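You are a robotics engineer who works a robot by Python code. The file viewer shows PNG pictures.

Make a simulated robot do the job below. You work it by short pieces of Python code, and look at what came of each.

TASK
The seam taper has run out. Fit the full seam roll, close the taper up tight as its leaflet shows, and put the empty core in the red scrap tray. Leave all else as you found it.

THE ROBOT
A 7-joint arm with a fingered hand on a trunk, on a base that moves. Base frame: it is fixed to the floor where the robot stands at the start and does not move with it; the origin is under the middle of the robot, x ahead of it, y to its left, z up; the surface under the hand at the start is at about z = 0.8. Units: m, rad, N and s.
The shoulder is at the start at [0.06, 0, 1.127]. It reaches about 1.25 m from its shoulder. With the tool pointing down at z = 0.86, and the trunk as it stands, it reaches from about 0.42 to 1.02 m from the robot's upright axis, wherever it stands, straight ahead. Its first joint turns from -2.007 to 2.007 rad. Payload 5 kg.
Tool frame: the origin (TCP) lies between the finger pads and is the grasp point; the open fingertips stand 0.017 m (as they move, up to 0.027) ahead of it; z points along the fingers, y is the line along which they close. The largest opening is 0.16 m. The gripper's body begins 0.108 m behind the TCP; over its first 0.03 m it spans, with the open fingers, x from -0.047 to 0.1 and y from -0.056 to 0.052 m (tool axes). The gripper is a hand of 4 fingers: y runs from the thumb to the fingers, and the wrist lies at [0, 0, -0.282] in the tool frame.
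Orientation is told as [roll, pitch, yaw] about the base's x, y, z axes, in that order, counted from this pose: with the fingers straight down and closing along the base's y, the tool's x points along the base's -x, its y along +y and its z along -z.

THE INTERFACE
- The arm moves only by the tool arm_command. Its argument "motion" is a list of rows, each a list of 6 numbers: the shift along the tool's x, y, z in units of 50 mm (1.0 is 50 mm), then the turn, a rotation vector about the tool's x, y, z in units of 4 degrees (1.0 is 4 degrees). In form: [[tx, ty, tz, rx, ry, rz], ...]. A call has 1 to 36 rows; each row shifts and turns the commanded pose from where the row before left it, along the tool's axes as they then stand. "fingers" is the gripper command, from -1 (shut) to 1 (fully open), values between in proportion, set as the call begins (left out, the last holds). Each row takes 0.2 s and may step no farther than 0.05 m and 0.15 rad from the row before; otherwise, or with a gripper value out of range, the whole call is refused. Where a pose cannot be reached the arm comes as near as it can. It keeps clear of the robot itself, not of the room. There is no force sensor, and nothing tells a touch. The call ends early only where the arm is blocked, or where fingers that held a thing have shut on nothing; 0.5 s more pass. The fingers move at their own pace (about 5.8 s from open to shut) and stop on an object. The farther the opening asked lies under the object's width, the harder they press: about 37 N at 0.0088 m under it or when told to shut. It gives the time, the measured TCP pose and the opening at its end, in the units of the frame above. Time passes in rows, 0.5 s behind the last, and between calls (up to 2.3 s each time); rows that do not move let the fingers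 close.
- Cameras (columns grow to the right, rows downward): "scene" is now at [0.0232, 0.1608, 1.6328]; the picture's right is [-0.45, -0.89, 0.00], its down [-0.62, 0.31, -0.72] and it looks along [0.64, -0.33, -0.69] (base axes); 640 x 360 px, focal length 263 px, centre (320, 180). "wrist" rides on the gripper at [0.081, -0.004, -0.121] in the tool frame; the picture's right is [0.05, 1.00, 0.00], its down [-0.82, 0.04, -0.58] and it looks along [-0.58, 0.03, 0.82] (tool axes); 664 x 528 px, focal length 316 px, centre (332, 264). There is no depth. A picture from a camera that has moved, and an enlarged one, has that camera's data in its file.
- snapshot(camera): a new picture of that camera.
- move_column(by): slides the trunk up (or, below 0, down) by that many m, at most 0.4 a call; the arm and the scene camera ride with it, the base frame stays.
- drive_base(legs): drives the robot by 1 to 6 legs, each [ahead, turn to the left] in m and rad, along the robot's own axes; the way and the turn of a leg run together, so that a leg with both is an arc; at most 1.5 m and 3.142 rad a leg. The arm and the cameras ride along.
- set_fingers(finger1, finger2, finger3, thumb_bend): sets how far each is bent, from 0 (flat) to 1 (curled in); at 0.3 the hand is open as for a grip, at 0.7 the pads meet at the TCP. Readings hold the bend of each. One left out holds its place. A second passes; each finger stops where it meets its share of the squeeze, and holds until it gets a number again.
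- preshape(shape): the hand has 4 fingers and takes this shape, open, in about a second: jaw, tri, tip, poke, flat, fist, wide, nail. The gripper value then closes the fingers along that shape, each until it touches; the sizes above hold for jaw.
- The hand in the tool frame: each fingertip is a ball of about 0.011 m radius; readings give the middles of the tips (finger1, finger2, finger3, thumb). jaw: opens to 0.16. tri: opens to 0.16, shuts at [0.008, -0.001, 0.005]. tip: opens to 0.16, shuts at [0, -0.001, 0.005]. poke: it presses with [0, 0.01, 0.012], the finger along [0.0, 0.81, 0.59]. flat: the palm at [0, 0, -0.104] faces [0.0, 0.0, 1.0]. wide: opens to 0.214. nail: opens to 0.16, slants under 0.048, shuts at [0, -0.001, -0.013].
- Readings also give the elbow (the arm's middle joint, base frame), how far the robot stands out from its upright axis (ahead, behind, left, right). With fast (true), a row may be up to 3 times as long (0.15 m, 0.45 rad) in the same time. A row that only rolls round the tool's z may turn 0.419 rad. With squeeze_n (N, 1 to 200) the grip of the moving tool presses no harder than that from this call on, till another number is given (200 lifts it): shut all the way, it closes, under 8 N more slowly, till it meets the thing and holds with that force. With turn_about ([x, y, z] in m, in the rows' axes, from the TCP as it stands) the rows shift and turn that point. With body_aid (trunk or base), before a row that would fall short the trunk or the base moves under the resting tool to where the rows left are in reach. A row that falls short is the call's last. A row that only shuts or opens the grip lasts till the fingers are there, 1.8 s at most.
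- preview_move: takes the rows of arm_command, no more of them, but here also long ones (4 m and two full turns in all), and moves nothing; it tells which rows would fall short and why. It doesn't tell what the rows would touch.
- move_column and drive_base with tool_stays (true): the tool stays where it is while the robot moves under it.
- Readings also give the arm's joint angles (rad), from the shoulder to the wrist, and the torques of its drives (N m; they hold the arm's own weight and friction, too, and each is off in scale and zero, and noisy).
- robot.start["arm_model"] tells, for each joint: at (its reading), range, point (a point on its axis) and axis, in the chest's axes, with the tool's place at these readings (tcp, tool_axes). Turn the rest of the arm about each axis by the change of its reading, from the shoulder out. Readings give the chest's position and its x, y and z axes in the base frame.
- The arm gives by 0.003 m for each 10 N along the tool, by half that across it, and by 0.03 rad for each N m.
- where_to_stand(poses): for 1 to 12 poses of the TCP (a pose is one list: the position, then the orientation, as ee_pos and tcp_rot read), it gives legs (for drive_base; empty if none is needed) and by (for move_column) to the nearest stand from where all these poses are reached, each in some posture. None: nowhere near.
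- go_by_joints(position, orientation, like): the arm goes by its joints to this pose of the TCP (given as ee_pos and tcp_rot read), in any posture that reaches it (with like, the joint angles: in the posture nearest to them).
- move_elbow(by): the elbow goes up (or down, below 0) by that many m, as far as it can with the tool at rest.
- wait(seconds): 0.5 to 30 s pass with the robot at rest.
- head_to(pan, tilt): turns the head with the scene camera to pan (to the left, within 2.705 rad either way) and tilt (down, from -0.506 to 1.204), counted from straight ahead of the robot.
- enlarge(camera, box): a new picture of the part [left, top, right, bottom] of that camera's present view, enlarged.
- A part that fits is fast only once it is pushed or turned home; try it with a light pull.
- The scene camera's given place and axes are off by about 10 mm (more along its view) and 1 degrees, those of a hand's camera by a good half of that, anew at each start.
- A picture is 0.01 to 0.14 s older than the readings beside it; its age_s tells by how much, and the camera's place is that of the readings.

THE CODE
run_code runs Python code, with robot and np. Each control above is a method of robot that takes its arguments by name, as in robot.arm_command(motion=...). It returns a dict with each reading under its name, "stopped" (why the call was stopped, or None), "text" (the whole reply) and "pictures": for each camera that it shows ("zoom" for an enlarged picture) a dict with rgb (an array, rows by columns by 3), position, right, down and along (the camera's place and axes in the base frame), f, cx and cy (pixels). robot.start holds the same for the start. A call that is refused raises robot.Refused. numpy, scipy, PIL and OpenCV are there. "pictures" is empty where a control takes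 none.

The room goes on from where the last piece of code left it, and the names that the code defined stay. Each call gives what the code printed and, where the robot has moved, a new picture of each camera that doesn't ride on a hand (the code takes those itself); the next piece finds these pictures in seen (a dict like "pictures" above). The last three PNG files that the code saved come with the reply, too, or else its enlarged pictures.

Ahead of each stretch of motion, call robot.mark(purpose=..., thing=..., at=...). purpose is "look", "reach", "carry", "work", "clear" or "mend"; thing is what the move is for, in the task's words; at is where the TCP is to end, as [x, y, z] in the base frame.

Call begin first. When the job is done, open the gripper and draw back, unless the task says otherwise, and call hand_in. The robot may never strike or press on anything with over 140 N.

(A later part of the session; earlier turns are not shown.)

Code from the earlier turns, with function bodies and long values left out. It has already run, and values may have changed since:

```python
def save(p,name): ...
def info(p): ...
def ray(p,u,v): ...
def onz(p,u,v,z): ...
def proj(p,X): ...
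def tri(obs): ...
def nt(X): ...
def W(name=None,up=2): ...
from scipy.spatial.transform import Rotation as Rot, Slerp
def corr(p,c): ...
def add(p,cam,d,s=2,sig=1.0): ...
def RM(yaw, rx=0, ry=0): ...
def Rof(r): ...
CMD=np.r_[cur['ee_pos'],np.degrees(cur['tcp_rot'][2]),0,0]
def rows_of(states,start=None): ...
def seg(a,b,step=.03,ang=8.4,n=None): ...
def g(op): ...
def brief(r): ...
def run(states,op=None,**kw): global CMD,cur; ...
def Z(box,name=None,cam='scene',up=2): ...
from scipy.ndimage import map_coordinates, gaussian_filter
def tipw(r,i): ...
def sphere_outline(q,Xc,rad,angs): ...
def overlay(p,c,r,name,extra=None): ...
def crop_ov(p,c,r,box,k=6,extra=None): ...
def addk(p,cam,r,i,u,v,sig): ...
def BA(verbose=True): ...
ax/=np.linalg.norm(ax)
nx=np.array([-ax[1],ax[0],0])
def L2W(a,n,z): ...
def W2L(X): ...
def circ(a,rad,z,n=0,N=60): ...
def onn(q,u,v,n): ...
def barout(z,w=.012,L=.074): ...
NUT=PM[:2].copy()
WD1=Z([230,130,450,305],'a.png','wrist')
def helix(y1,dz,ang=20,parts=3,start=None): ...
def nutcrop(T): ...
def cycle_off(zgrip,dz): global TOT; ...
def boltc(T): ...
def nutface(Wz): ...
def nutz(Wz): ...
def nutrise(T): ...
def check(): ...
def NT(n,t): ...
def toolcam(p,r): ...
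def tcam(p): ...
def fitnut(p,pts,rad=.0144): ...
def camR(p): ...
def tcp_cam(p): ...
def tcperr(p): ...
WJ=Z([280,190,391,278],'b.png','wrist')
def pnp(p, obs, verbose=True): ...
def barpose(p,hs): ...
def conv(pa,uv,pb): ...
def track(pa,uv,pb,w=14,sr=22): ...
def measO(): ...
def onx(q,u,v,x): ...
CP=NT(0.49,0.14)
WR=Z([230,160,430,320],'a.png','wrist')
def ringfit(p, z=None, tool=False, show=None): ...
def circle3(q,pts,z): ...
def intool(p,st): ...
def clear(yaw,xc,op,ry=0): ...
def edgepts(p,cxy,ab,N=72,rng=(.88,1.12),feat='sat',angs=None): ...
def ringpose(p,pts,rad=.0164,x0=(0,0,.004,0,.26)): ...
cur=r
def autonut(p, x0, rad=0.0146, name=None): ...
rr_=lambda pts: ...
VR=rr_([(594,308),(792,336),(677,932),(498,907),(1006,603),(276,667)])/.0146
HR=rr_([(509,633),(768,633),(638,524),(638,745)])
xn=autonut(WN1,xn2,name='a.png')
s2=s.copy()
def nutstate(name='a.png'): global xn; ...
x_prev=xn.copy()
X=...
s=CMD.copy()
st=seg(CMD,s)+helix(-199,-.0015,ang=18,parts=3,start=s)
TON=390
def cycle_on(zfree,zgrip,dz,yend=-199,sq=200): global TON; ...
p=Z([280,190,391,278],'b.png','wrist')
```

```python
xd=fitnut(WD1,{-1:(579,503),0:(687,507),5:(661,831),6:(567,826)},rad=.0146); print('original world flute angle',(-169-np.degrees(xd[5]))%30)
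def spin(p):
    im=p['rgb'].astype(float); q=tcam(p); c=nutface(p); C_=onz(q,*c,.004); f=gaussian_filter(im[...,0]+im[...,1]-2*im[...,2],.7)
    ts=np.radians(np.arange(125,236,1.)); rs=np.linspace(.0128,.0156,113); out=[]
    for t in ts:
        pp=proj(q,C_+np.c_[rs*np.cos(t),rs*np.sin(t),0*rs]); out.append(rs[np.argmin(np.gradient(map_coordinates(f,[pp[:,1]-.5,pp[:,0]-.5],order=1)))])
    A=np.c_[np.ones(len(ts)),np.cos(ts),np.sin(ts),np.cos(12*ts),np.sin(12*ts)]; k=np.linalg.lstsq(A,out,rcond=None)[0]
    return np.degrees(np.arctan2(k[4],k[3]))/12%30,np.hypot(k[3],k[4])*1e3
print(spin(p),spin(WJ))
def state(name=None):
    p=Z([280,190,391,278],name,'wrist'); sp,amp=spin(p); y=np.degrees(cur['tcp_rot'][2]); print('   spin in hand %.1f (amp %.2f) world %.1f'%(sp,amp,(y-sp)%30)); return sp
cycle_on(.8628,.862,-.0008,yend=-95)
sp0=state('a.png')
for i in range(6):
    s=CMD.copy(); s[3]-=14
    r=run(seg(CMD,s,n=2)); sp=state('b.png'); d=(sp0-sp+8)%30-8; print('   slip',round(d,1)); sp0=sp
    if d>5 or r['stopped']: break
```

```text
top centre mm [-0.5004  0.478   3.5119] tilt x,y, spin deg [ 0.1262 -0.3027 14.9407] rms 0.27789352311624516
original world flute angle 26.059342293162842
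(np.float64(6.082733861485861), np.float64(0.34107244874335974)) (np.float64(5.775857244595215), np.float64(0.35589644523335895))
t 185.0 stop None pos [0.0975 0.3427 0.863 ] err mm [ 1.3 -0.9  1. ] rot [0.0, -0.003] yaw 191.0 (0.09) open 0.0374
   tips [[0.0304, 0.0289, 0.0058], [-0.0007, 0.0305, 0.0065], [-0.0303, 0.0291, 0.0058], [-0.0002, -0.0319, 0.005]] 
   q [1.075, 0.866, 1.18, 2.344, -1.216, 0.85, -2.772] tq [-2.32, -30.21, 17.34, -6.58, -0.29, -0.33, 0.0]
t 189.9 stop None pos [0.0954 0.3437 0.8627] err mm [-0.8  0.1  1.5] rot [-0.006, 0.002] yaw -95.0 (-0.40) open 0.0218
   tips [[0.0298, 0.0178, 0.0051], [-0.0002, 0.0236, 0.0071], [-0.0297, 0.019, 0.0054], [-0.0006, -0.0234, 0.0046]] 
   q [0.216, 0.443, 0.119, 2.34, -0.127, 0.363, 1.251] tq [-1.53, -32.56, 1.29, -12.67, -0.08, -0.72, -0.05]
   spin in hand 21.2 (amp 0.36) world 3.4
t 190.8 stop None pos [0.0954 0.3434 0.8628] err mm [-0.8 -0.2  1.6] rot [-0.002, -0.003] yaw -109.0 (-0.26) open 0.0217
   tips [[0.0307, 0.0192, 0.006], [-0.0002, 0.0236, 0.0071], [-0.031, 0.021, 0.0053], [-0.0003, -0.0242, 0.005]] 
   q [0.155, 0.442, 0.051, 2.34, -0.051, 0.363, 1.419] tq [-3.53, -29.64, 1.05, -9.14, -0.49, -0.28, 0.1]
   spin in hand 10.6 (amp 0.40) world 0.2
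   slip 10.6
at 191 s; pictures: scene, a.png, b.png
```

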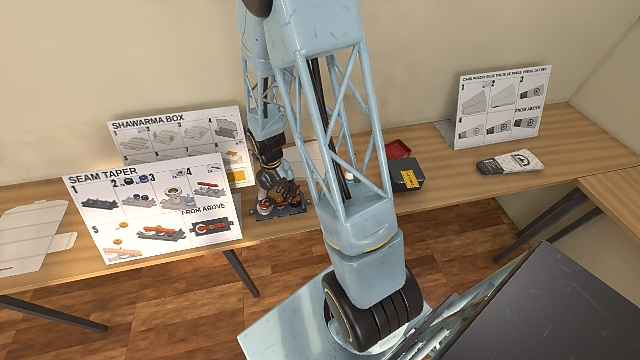

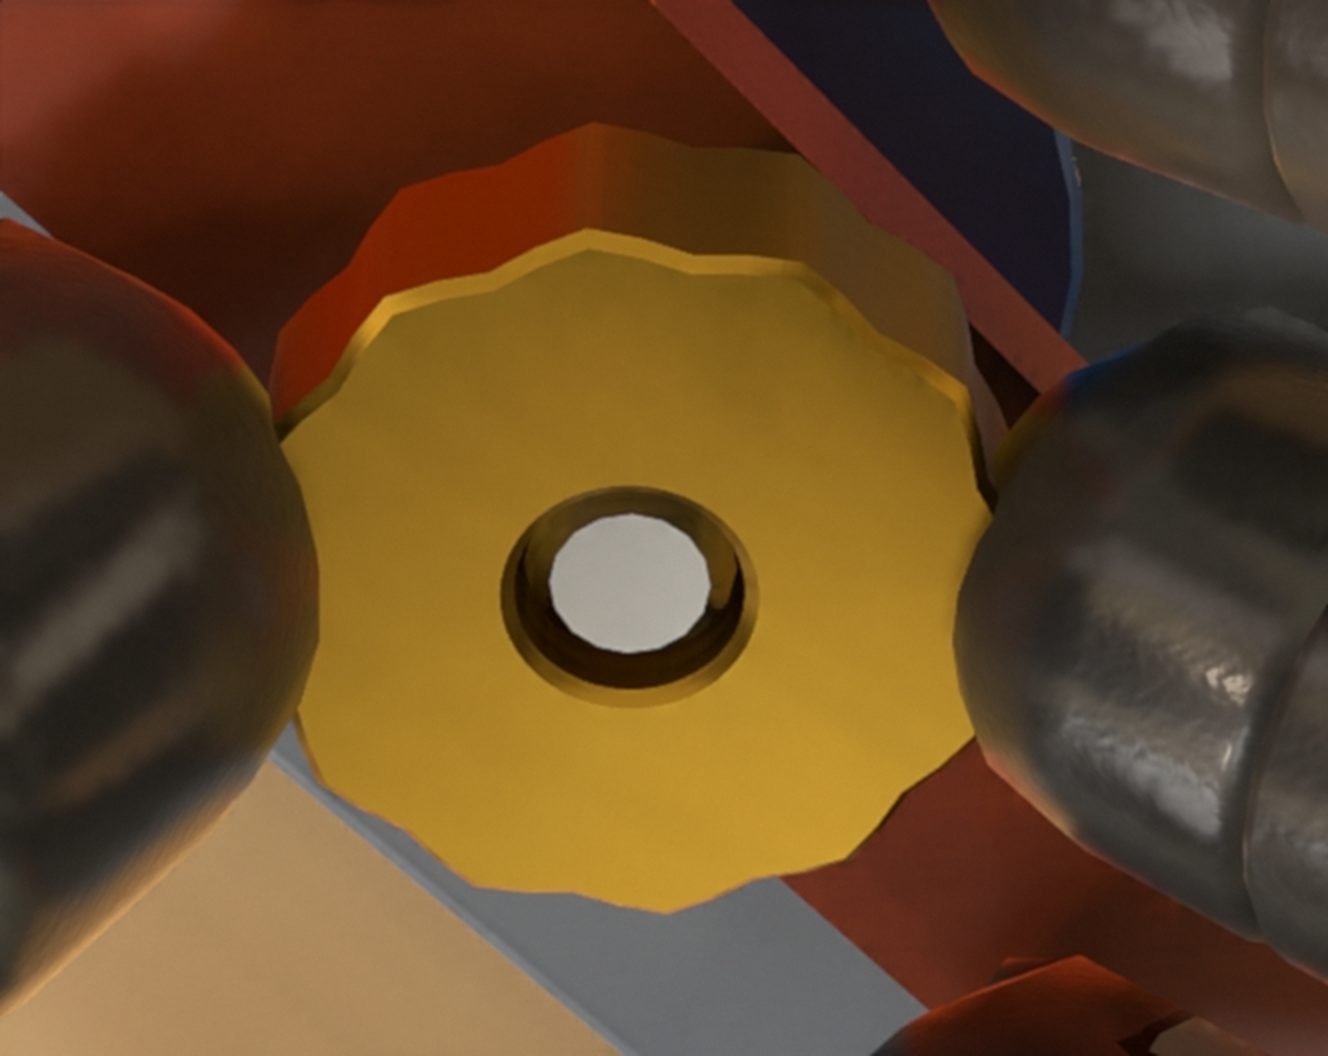

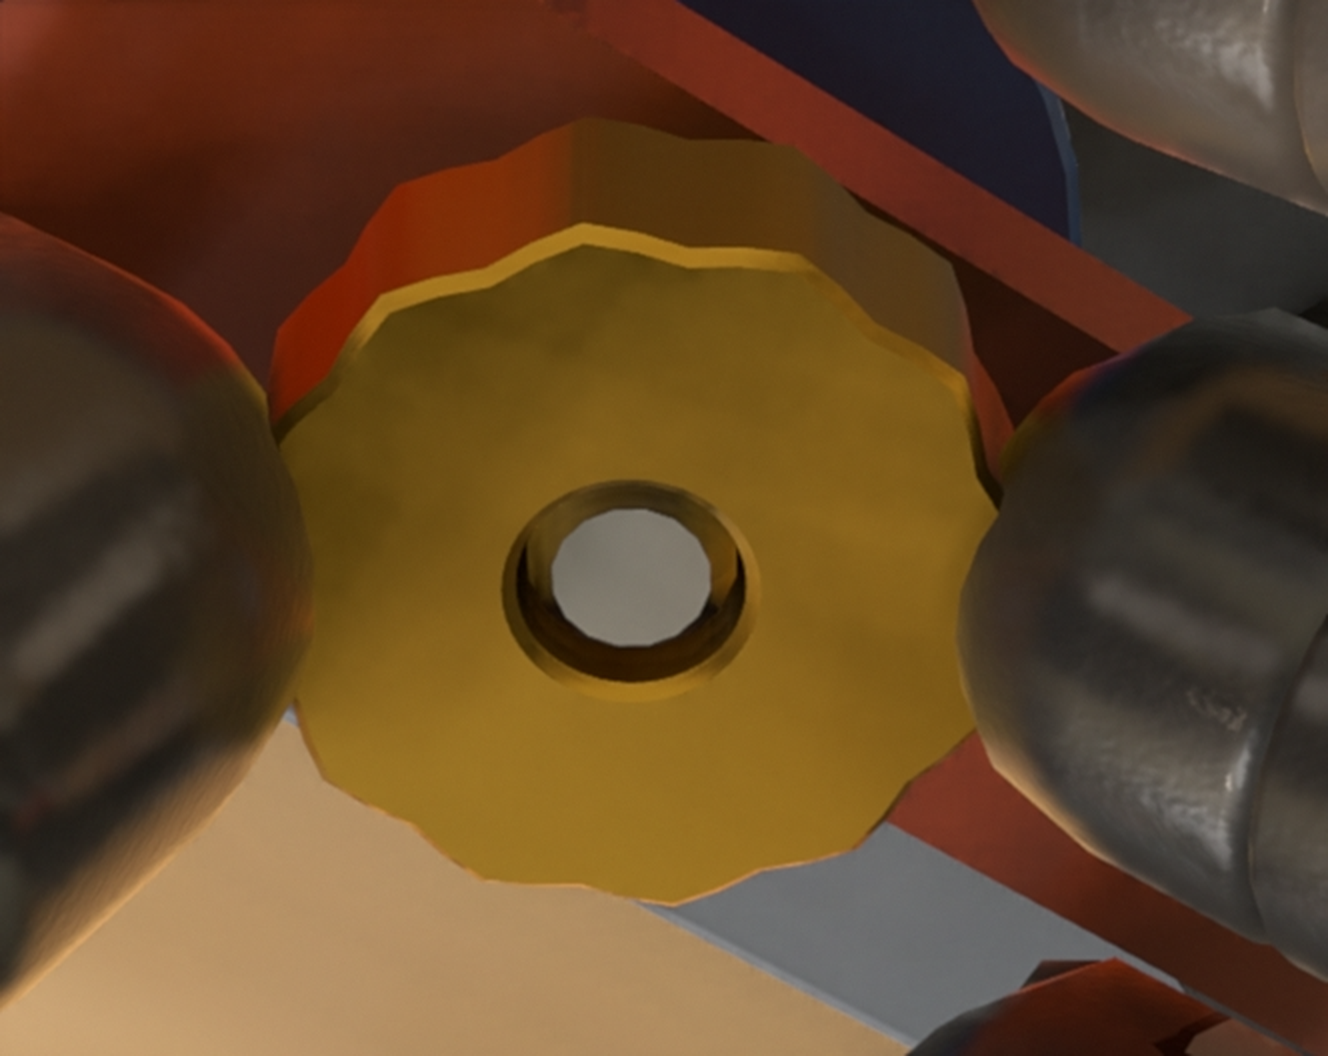

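```python
def spin2(p,c=(631,585)):
    # fit centre and spin of the top face by edge strength
    im=gaussian_filter(p['rgb'].astype(float),(1,1,0)); G=np.sqrt(sum(np.gradient(im[...,k],axis=a)**2 for k in range(3) for a in(0,1))); G=np.minimum(G,6); q=tcam(p)
    P=[]
    for i in range(24):
        t0,t1=i*np.pi/12,(i+1)*np.pi/12; r0,r1=(.0146,.0146*VR) if i%2==0 else (.0146*VR,.0146)
        for k in(0,.25,.5,.75): P.append(np.array([r0*np.cos(t0),r0*np.sin(t0),0])*(1-k)+np.array([r1*np.cos(t1),r1*np.sin(t1),0])*k)
    P=np.array(P); Hh=np.array([[HR*np.cos(t),HR*np.sin(t),0] for t in np.arange(24)*np.pi/12]); best=(0,)
    dd=np.array([(a,b) for a in np.arange(-24,25,1.) for b in np.arange(-24,25,1.)])
    for z in(.003,.004,.005,.006):
        C_=onz(q,c[0]/2,c[1]/2,z)
        for sp in np.arange(0,30,1.):
            Q=Rot.from_euler('z',sp,degrees=True).apply(P); u=proj(q,C_+np.r_[Q,Hh]); w=np.r_[np.clip((np.abs(Q[:,0])-.003)/.003,0,1),np.ones(24)]; uu=u[None]+dd[:,None]
            sc=map_coordinates(G,[uu[...,1]-.5,uu[...,0]-.5],order=1)@w/w.sum(); j=sc.argmax()
            if sc[j]>best[0]: best=(round(sc[j],2),sp,z,dd[j])
    return best
def state(name=None):
    p=Z([280,190,391,278],name,'wrist'); b=spin2(p); y=np.degrees(cur['tcp_rot'][2]); print('   ',b,'world %.1f'%((y-b[1])%30)); return b[1]
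sp0=state('a.png')
for i in range(5):
    s=CMD.copy(); s[3]-=16
    r=run(seg(CMD,s,n=2)); sp=state('b.png'); d=(sp0-sp+8)%30-8; print('   slip',round(d,1)); sp0=sp
    if d>5 or r['stopped']: break
```

```text
(np.float64(5.45), np.float64(21.0), 0.004, array([0., 4.])) world 19.7
t 191.7 stop None pos [0.0955 0.3435 0.8629] err mm [-0.7 -0.1  1.7] rot [-0.005, -0.003] yaw -125.0 (-0.19) open 0.0217
   tips [[0.0297, 0.0198, 0.0052], [-0.0002, 0.0236, 0.0071], [-0.0308, 0.0219, 0.0056], [0.0002, -0.0251, 0.0047]] 
   q [0.094, 0.442, -0.021, 2.34, 0.042, 0.361, 1.607] tq [-1.66, -30.71, 0.27, -8.89, -0.12, -0.12, 0.15]
    (np.float64(5.42), np.float64(20.0), 0.004, array([-4.,  2.])) world 4.8
   slip 1.0
t 192.6 stop None pos [0.0953 0.3439 0.8626] err mm [-0.9  0.3  1.4] rot [-0.005, -0.004] yaw -141.0 (0.22) open 0.0224
   tips [[0.0297, 0.0198, 0.0052], [-0.0002, 0.0236, 0.0071], [-0.0311, 0.0213, 0.0062], [0.0004, -0.024, 0.0031]] 
   q [0.021, 0.443, -0.099, 2.34, 0.129, 0.365, 1.803] tq [-1.8, -29.88, 0.73, -9.27, -0.25, -0.31, -0.03]
    (np.float64(5.91), np.float64(20.0), 0.004, array([-1.,  4.])) world 19.2
   slip 0.0
t 193.4 stop None pos [0.0954 0.3438 0.8627] err mm [-0.8  0.2  1.5] rot [-0.004, -0.004] yaw -157.0 (-0.11) open 0.0217
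   tips [[0.0297, 0.0198, 0.0052], [-0.0002, 0.0236, 0.0071], [-0.0297, 0.0217, 0.0053], [0.0, -0.0255, 0.0051]] 
   q [-0.028, 0.443, -0.157, 2.34, 0.206, 0.368, 2.011] tq [-2.58, -27.76, -1.0, -7.83, -0.14, -0.2, -0.02]
    (np.float64(5.91), np.float64(19.0), 0.004, array([-2.,  3.])) world 3.9
   slip 1.0
t 194.3 stop None pos [0.0949 0.3437 0.8627] err mm [-1.3  0.1  1.5] rot [-0.001, -0.004] yaw -173.0 (0.08) open 0.0217
   tips [[0.0301, 0.0189, 0.0061], [-0.0002, 0.0236, 0.0071], [-0.0295, 0.0215, 0.0067], [0.0, -0.0255, 0.0051]] 
   q [-0.105, 0.45, -0.239, 2.34, 0.288, 0.379, 2.213] tq [-2.27, -28.97, -1.91, -8.44, -0.34, -0.2, 0.05]
    (np.float64(5.93), np.float64(15.0), 0.004, array([-4., -5.])) world 22.1
   slip 4.0
t 195.2 stop None pos [0.0949 0.3425 0.862 ] err mm [-1.3 -1.1  0.8] rot [0.0, -0.004] yaw -189.0 (0.09) open 0.0213
   tips [[0.0293, 0.02, 0.0054], [-0.0002, 0.0236, 0.0071], [-0.0295, 0.0215, 0.0067], [0.0, -0.0255, 0.0051]] 
   q [-0.15, 0.456, -0.291, 2.342, 0.354, 0.384, 2.429] tq [-1.91, -28.85, -3.67, -7.83, -0.51, -0.48, 0.2]
    (np.float64(5.93), np.float64(7.0), 0.003, array([ -7., -14.])) world 14.1
   slip 8.0
at 195 s; pictures: scene, a.png, b.png
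```

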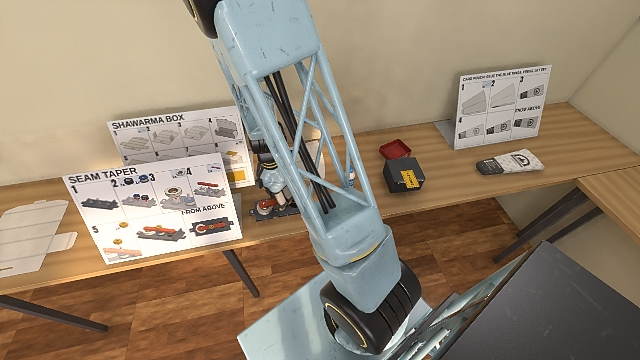

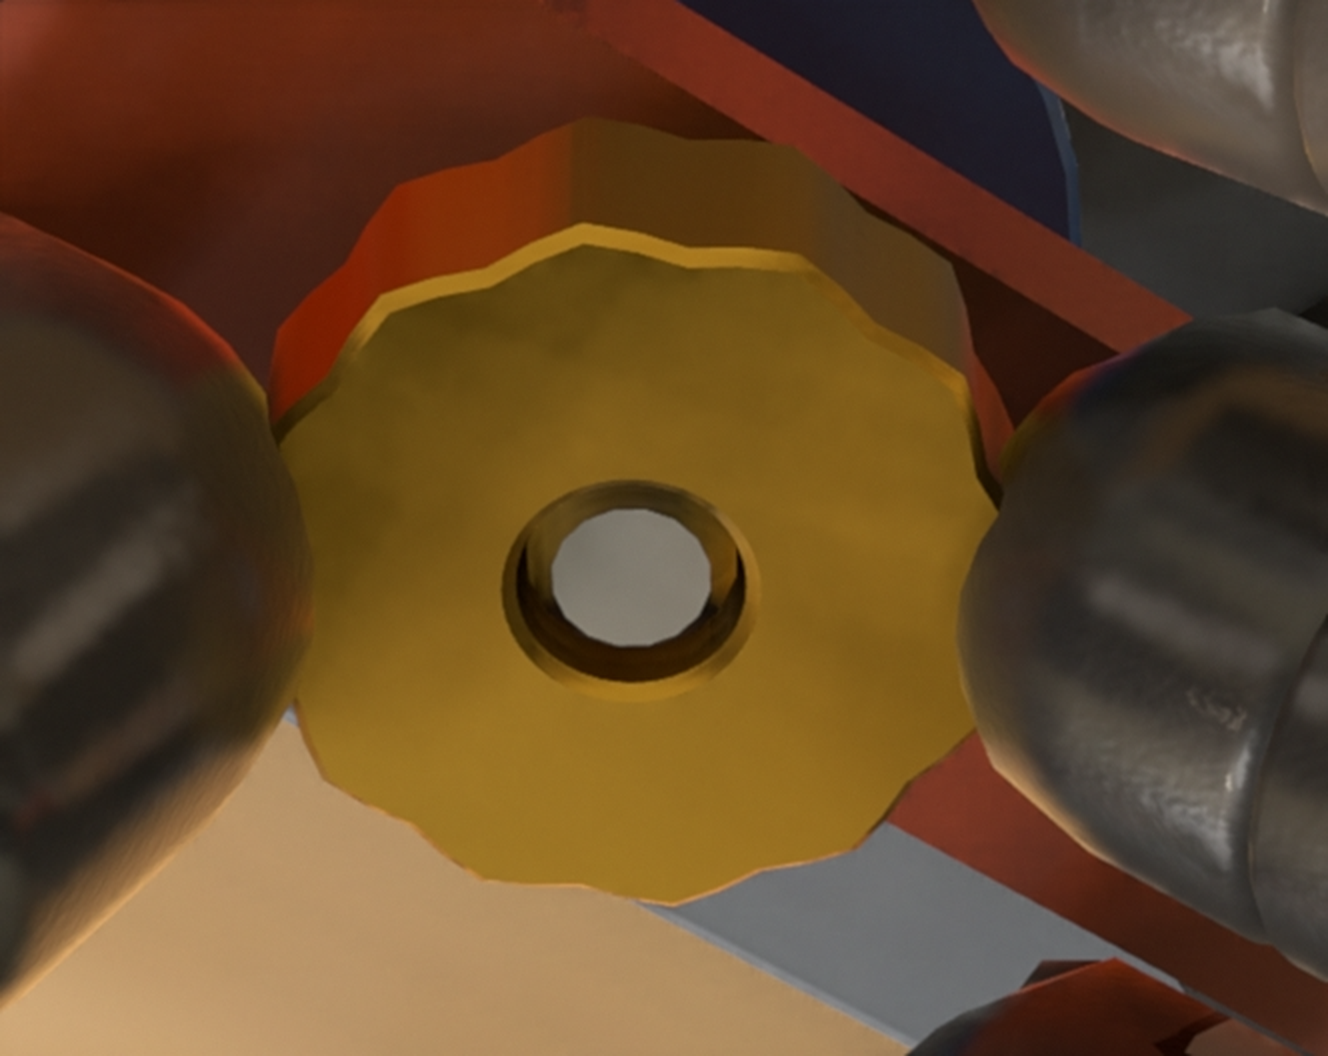

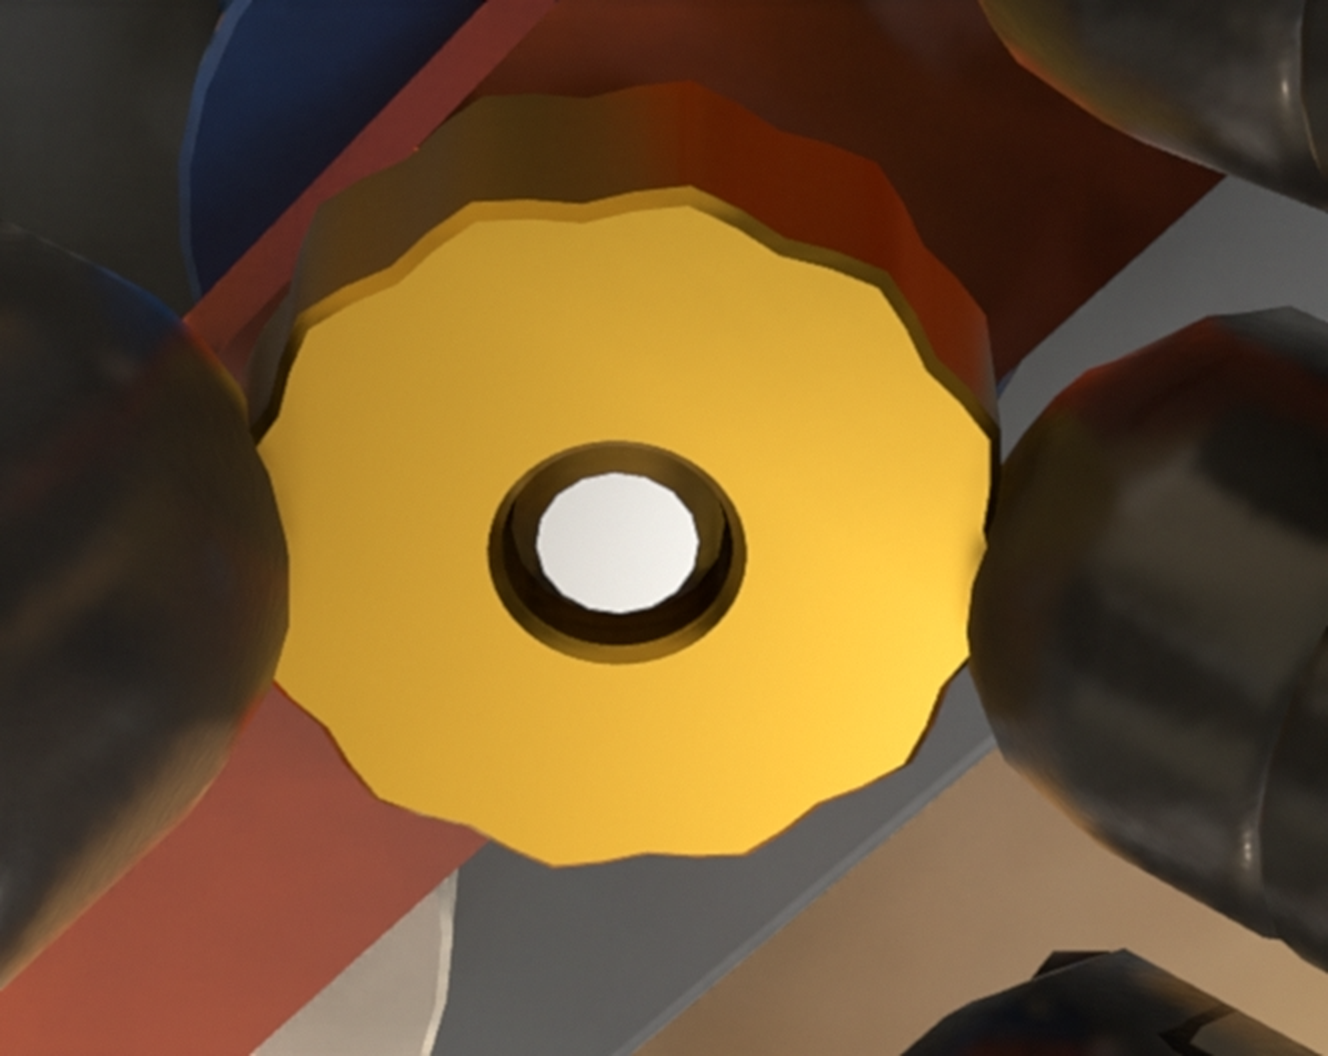

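```python
for i in range(2):
    s0=CMD.copy(); s0[2]=.8603; s=s0.copy(); s[3]-=14
    r=run(([s0,s0] if i==0 else [])+seg(s0,s,n=2),op=0.014); sp=state('ab'[i]+'.png'); d=(sp0-sp+8)%30-8; print('   slip',round(d,1)); sp0=sp
    if d>12 or r['stopped']: break
```

```text
t 196.6 stop None pos [0.0955 0.3469 0.8631] err mm [-0.7  3.3  2.8] rot [-0.004, -0.007] yaw -203.0 (0.33) open 0.0185
   tips [[0.0293, 0.0098, 0.0031], [-0.0002, 0.0246, 0.0076], [-0.0302, 0.0116, 0.0029], [0.0, -0.0225, 0.0039]] 
   q [-0.204, 0.466, -0.353, 2.339, 0.433, 0.393, 2.595] tq [0.56, -25.7, -8.02, -2.13, -0.74, 0.69, 0.27]
    (np.float64(5.83), np.float64(5.0), 0.003, array([ 20., -16.])) world 2.3
   slip 2.0
t 197.4 stop None pos [0.0952 0.3478 0.8623] err mm [-1.   4.2  2. ] rot [-0.005, -0.003] yaw -217.0 (0.30) open 0.0184
   tips [[0.0299, 0.0113, 0.0029], [0.0005, 0.0231, 0.0071], [-0.0295, 0.0133, 0.0029], [0.0, -0.0225, 0.0039]] 
   q [-0.288, 0.483, -0.445, 2.34, 0.538, 0.407, 2.747] tq [2.63, -25.97, -11.36, 1.86, -1.33, 0.18, 0.31]
    (np.float64(2.18), np.float64(1.0), 0.006, array([ 24., -24.])) world 22.3
   slip 4.0
at 197 s; pictures: scene, a.png, b.png
```

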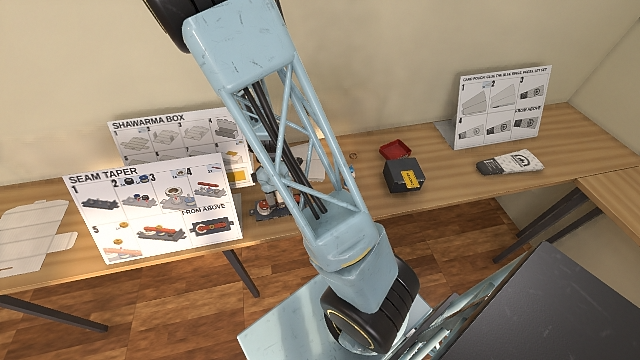

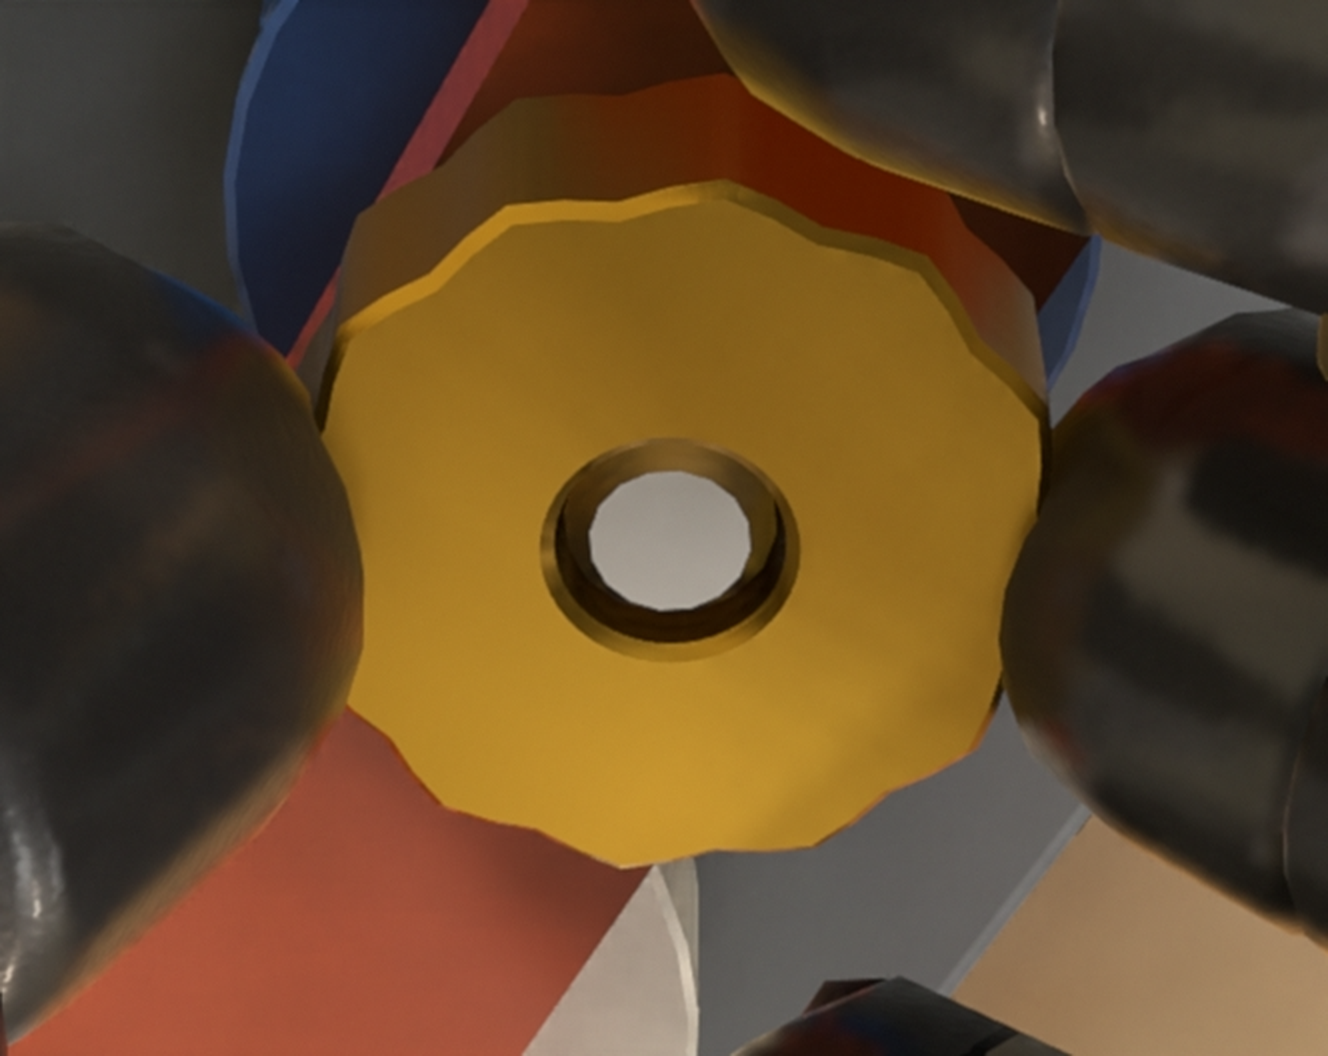

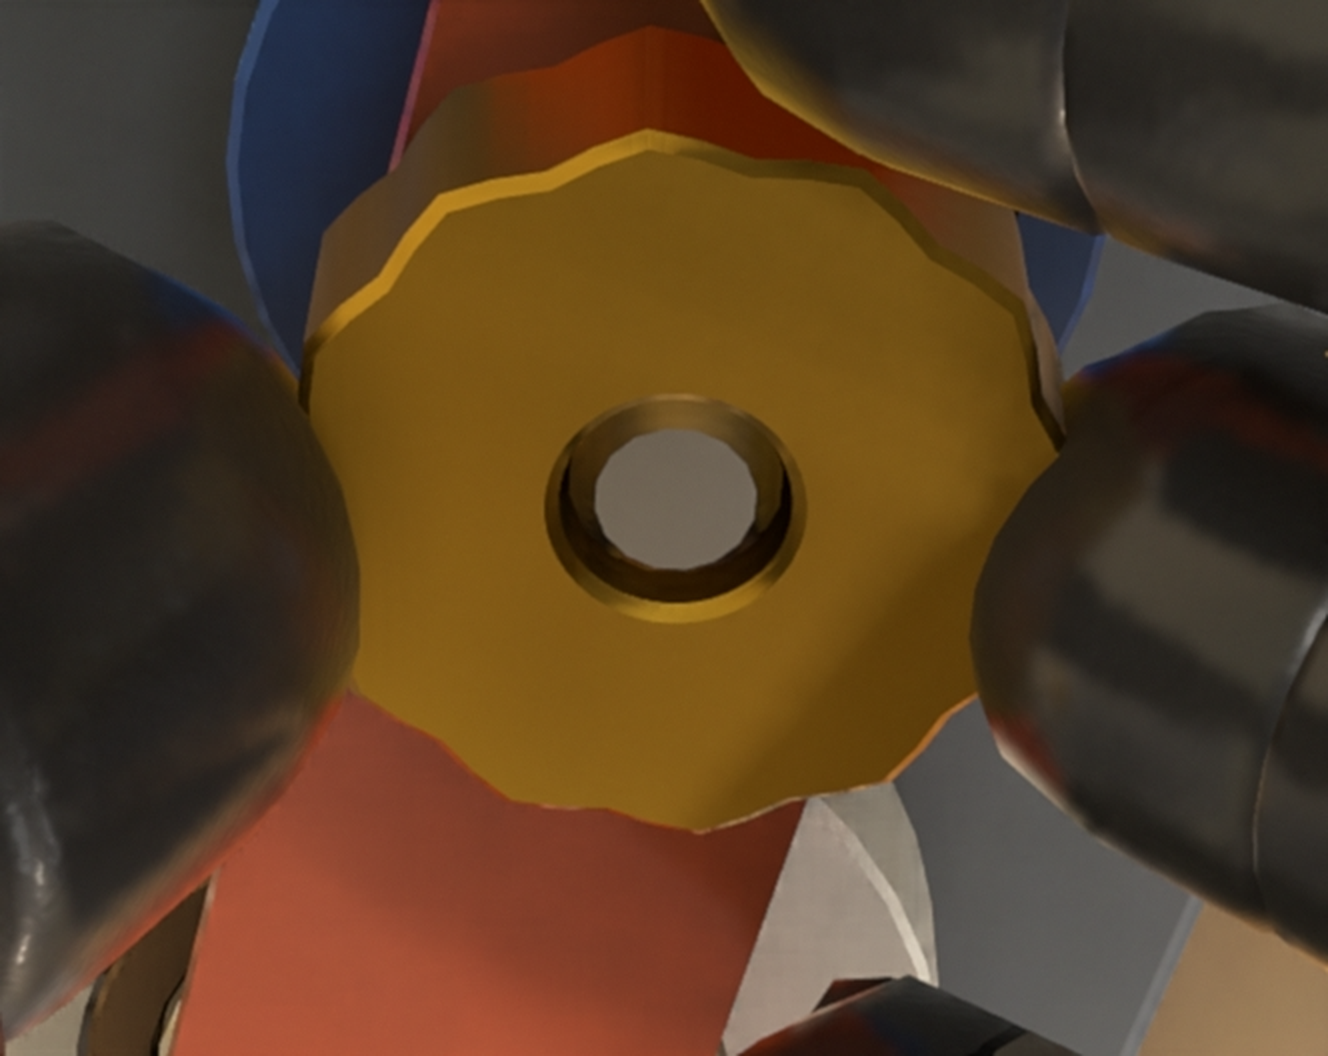

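```python
robot.mark(purpose='clear',thing='thumb nut of the seam taper',at=[*NUT,0.895])
s=CMD.copy(); s[2]=.862
r=run([s,s,s,s],op=0.046)
p=Z([280,190,391,278],'a.png','wrist'); b=spin2(p); print(b,'world',(np.degrees(cur['tcp_rot'][2])-b[1])%30)
xc=ringpose(WR,np.array([(459,525),(931,530),(700,311),(690,720),(520,372),(880,390),(520,655),(860,658)])/2,rad=.0164,x0=(0,0,.004,0,0)); X,R=tcp_cam(WR); CORE=(X+R@xc[:3])[:2]; print(CORE,CP)
robot.mark(purpose='reach',thing='empty core',at=[*CORE,0.8185])
s1=np.r_[NUT,.89,-217,0,0]; s2=np.r_[NT(.46,-.05),.91,-150,0,0]; s3=np.r_[CORE,.875,-100,-1,0]
st=seg(CMD,s1,n=2)+seg(s1,s2,step=.04)+seg(s2,s3,step=.04)
print(len(st),robot.preview_move(motion=rows_of(st))['text'][:100])
r=run(st)
r=robot.preshape(shape='tip'); cur=r
WCo=Z([230,100,430,260],'b.png','wrist'); tcperr(WCo)
TE=Z([228,176,334,236],'c.png')
```

```text
t 198.7 stop None pos [0.0939 0.3437 0.8617] err mm [-2.3  0.1 -0.3] rot [-0.002, -0.001] yaw -217.0 (-0.05) open 0.0469
   tips [[0.0301, 0.0313, 0.0059], [0.0002, 0.0344, 0.0059], [-0.0297, 0.0317, 0.0054], [-0.0001, -0.0363, 0.0044]] 
   q [-0.291, 0.482, -0.452, 2.344, 0.534, 0.408, 2.751] tq [-3.38, -29.04, -3.49, -9.6, -0.22, 0.02, 0.17]
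(np.float64(5.7), np.float64(22.0), 0.004, array([-21.,  -4.])) world 0.9529698851403907
ring centre mm [-0.94  1.03  6.01] tilt [ 0.07 -0.75] mad 0.09068213392313812
[0.4605 0.2166] [0.4611 0.217 ]
16 every row is in reach
fingertips at the last pose, as now bent (base frame): [[0.496, 0.24, 0.871], 
t 202.4 stop None pos [0.4597 0.216  0.8766] err mm [-0.8 -0.6  1.6] rot [0.015, 0.0] yaw -100.0 (0.19) open 0.0465
   tips [[0.0307, 0.0335, 0.0052], [0.0002, 0.0344, 0.0059], [-0.0303, 0.0329, 0.006], [-0.0003, -0.0362, 0.0038]] 
   q [0.668, 0.646, -0.075, 1.848, 0.061, 0.637, 0.541] tq [-2.56, -40.93, -0.99, -14.45, -0.09, -0.28, -0.02]
   cam-tcp [0.4599 0.2141 0.8783] err mm [-0.6 -2.4  3.3] rot err deg (tool axes) [0.04 0.1  0.14]
at 203 s; pictures: scene, a.png, b.png, c.png
```

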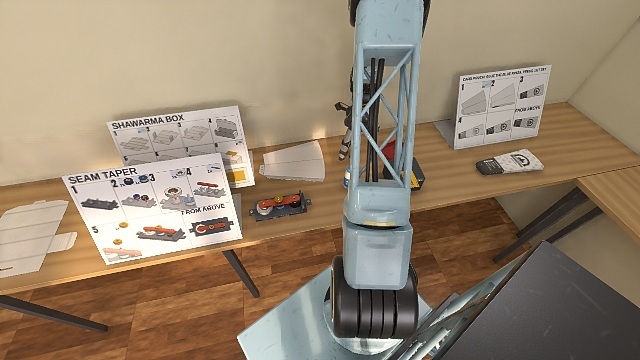

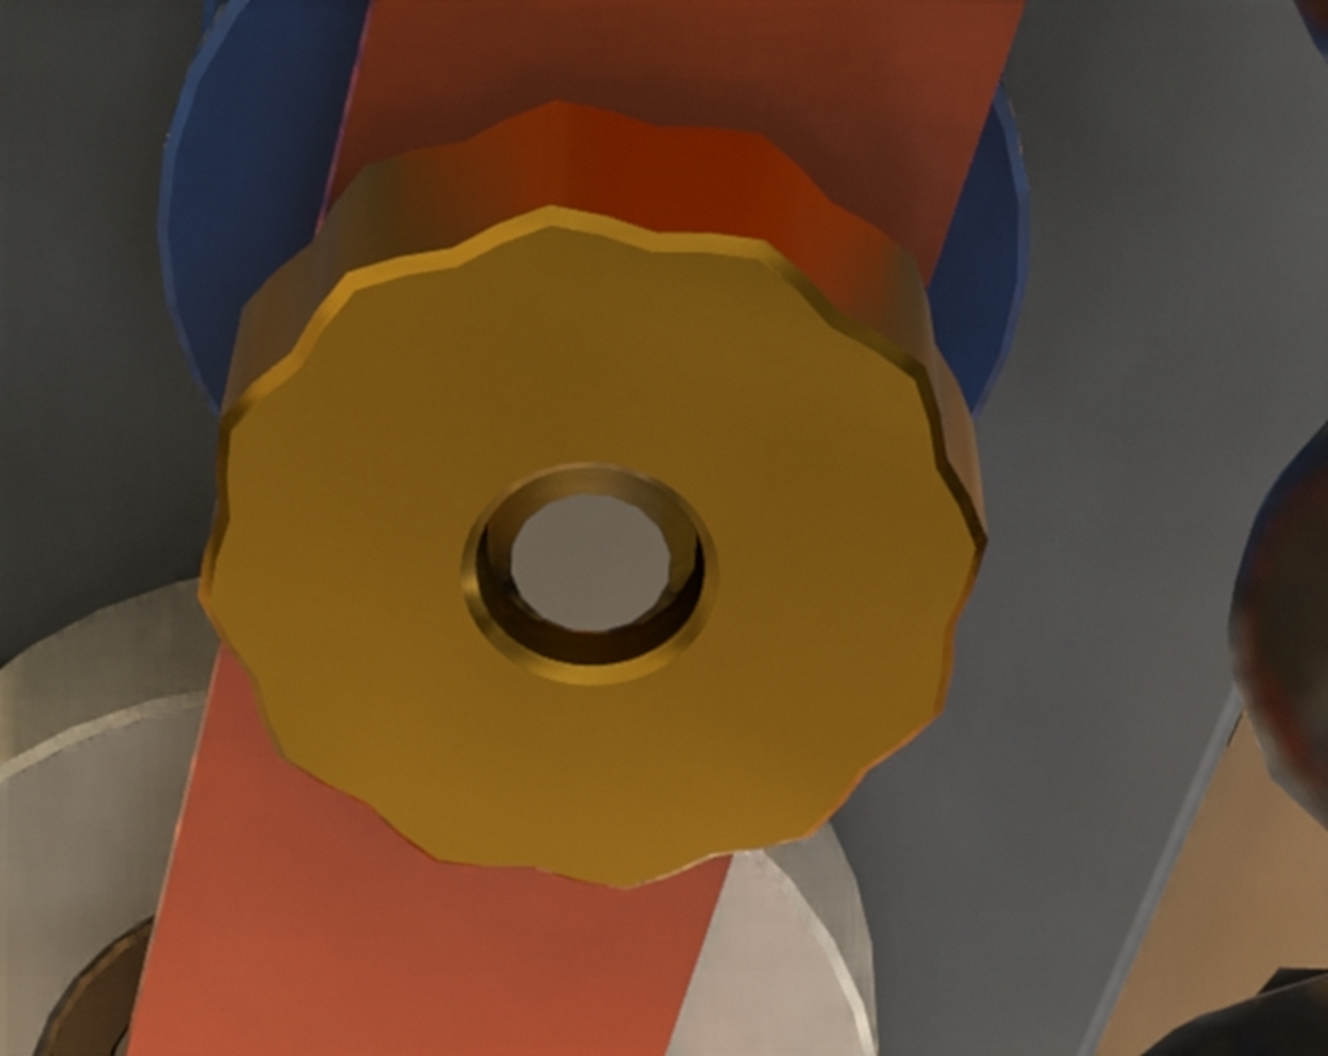

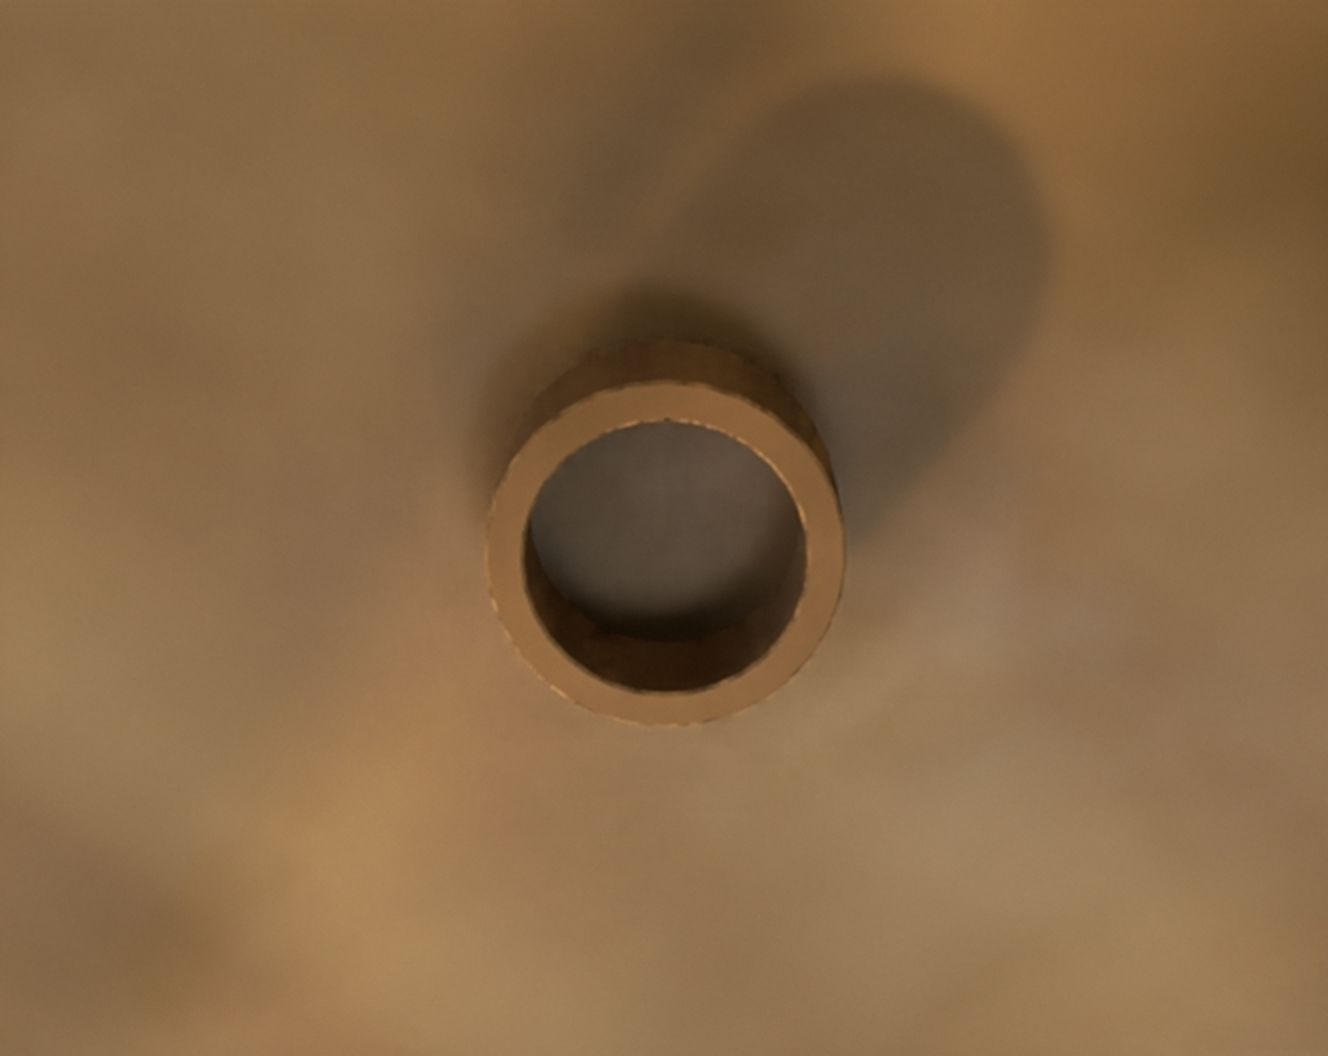

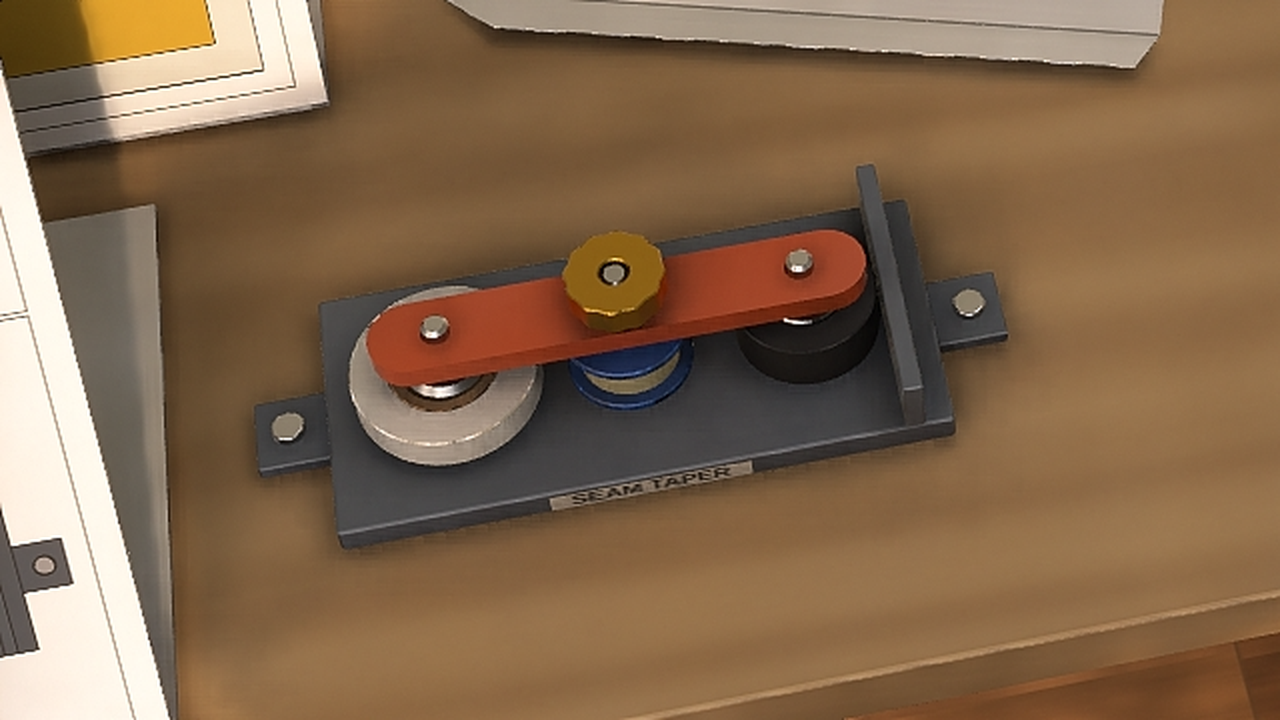

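```python
print(CMD, CORE)
p=W('w_now.png')
s=robot.snapshot(camera='scene')
from PIL import Image
Image.fromarray(s['pictures']['scene']['rgb']).resize((1280,720),Image.LANCZOS).save('s_now.png')
print(s['text'])
```

```text
[   0.4605    0.2166    0.875  -100.       -1.        0.    ] [0.4605 0.2166]
taken
at 203 s; pictures: w_now.png, s_now.png
```

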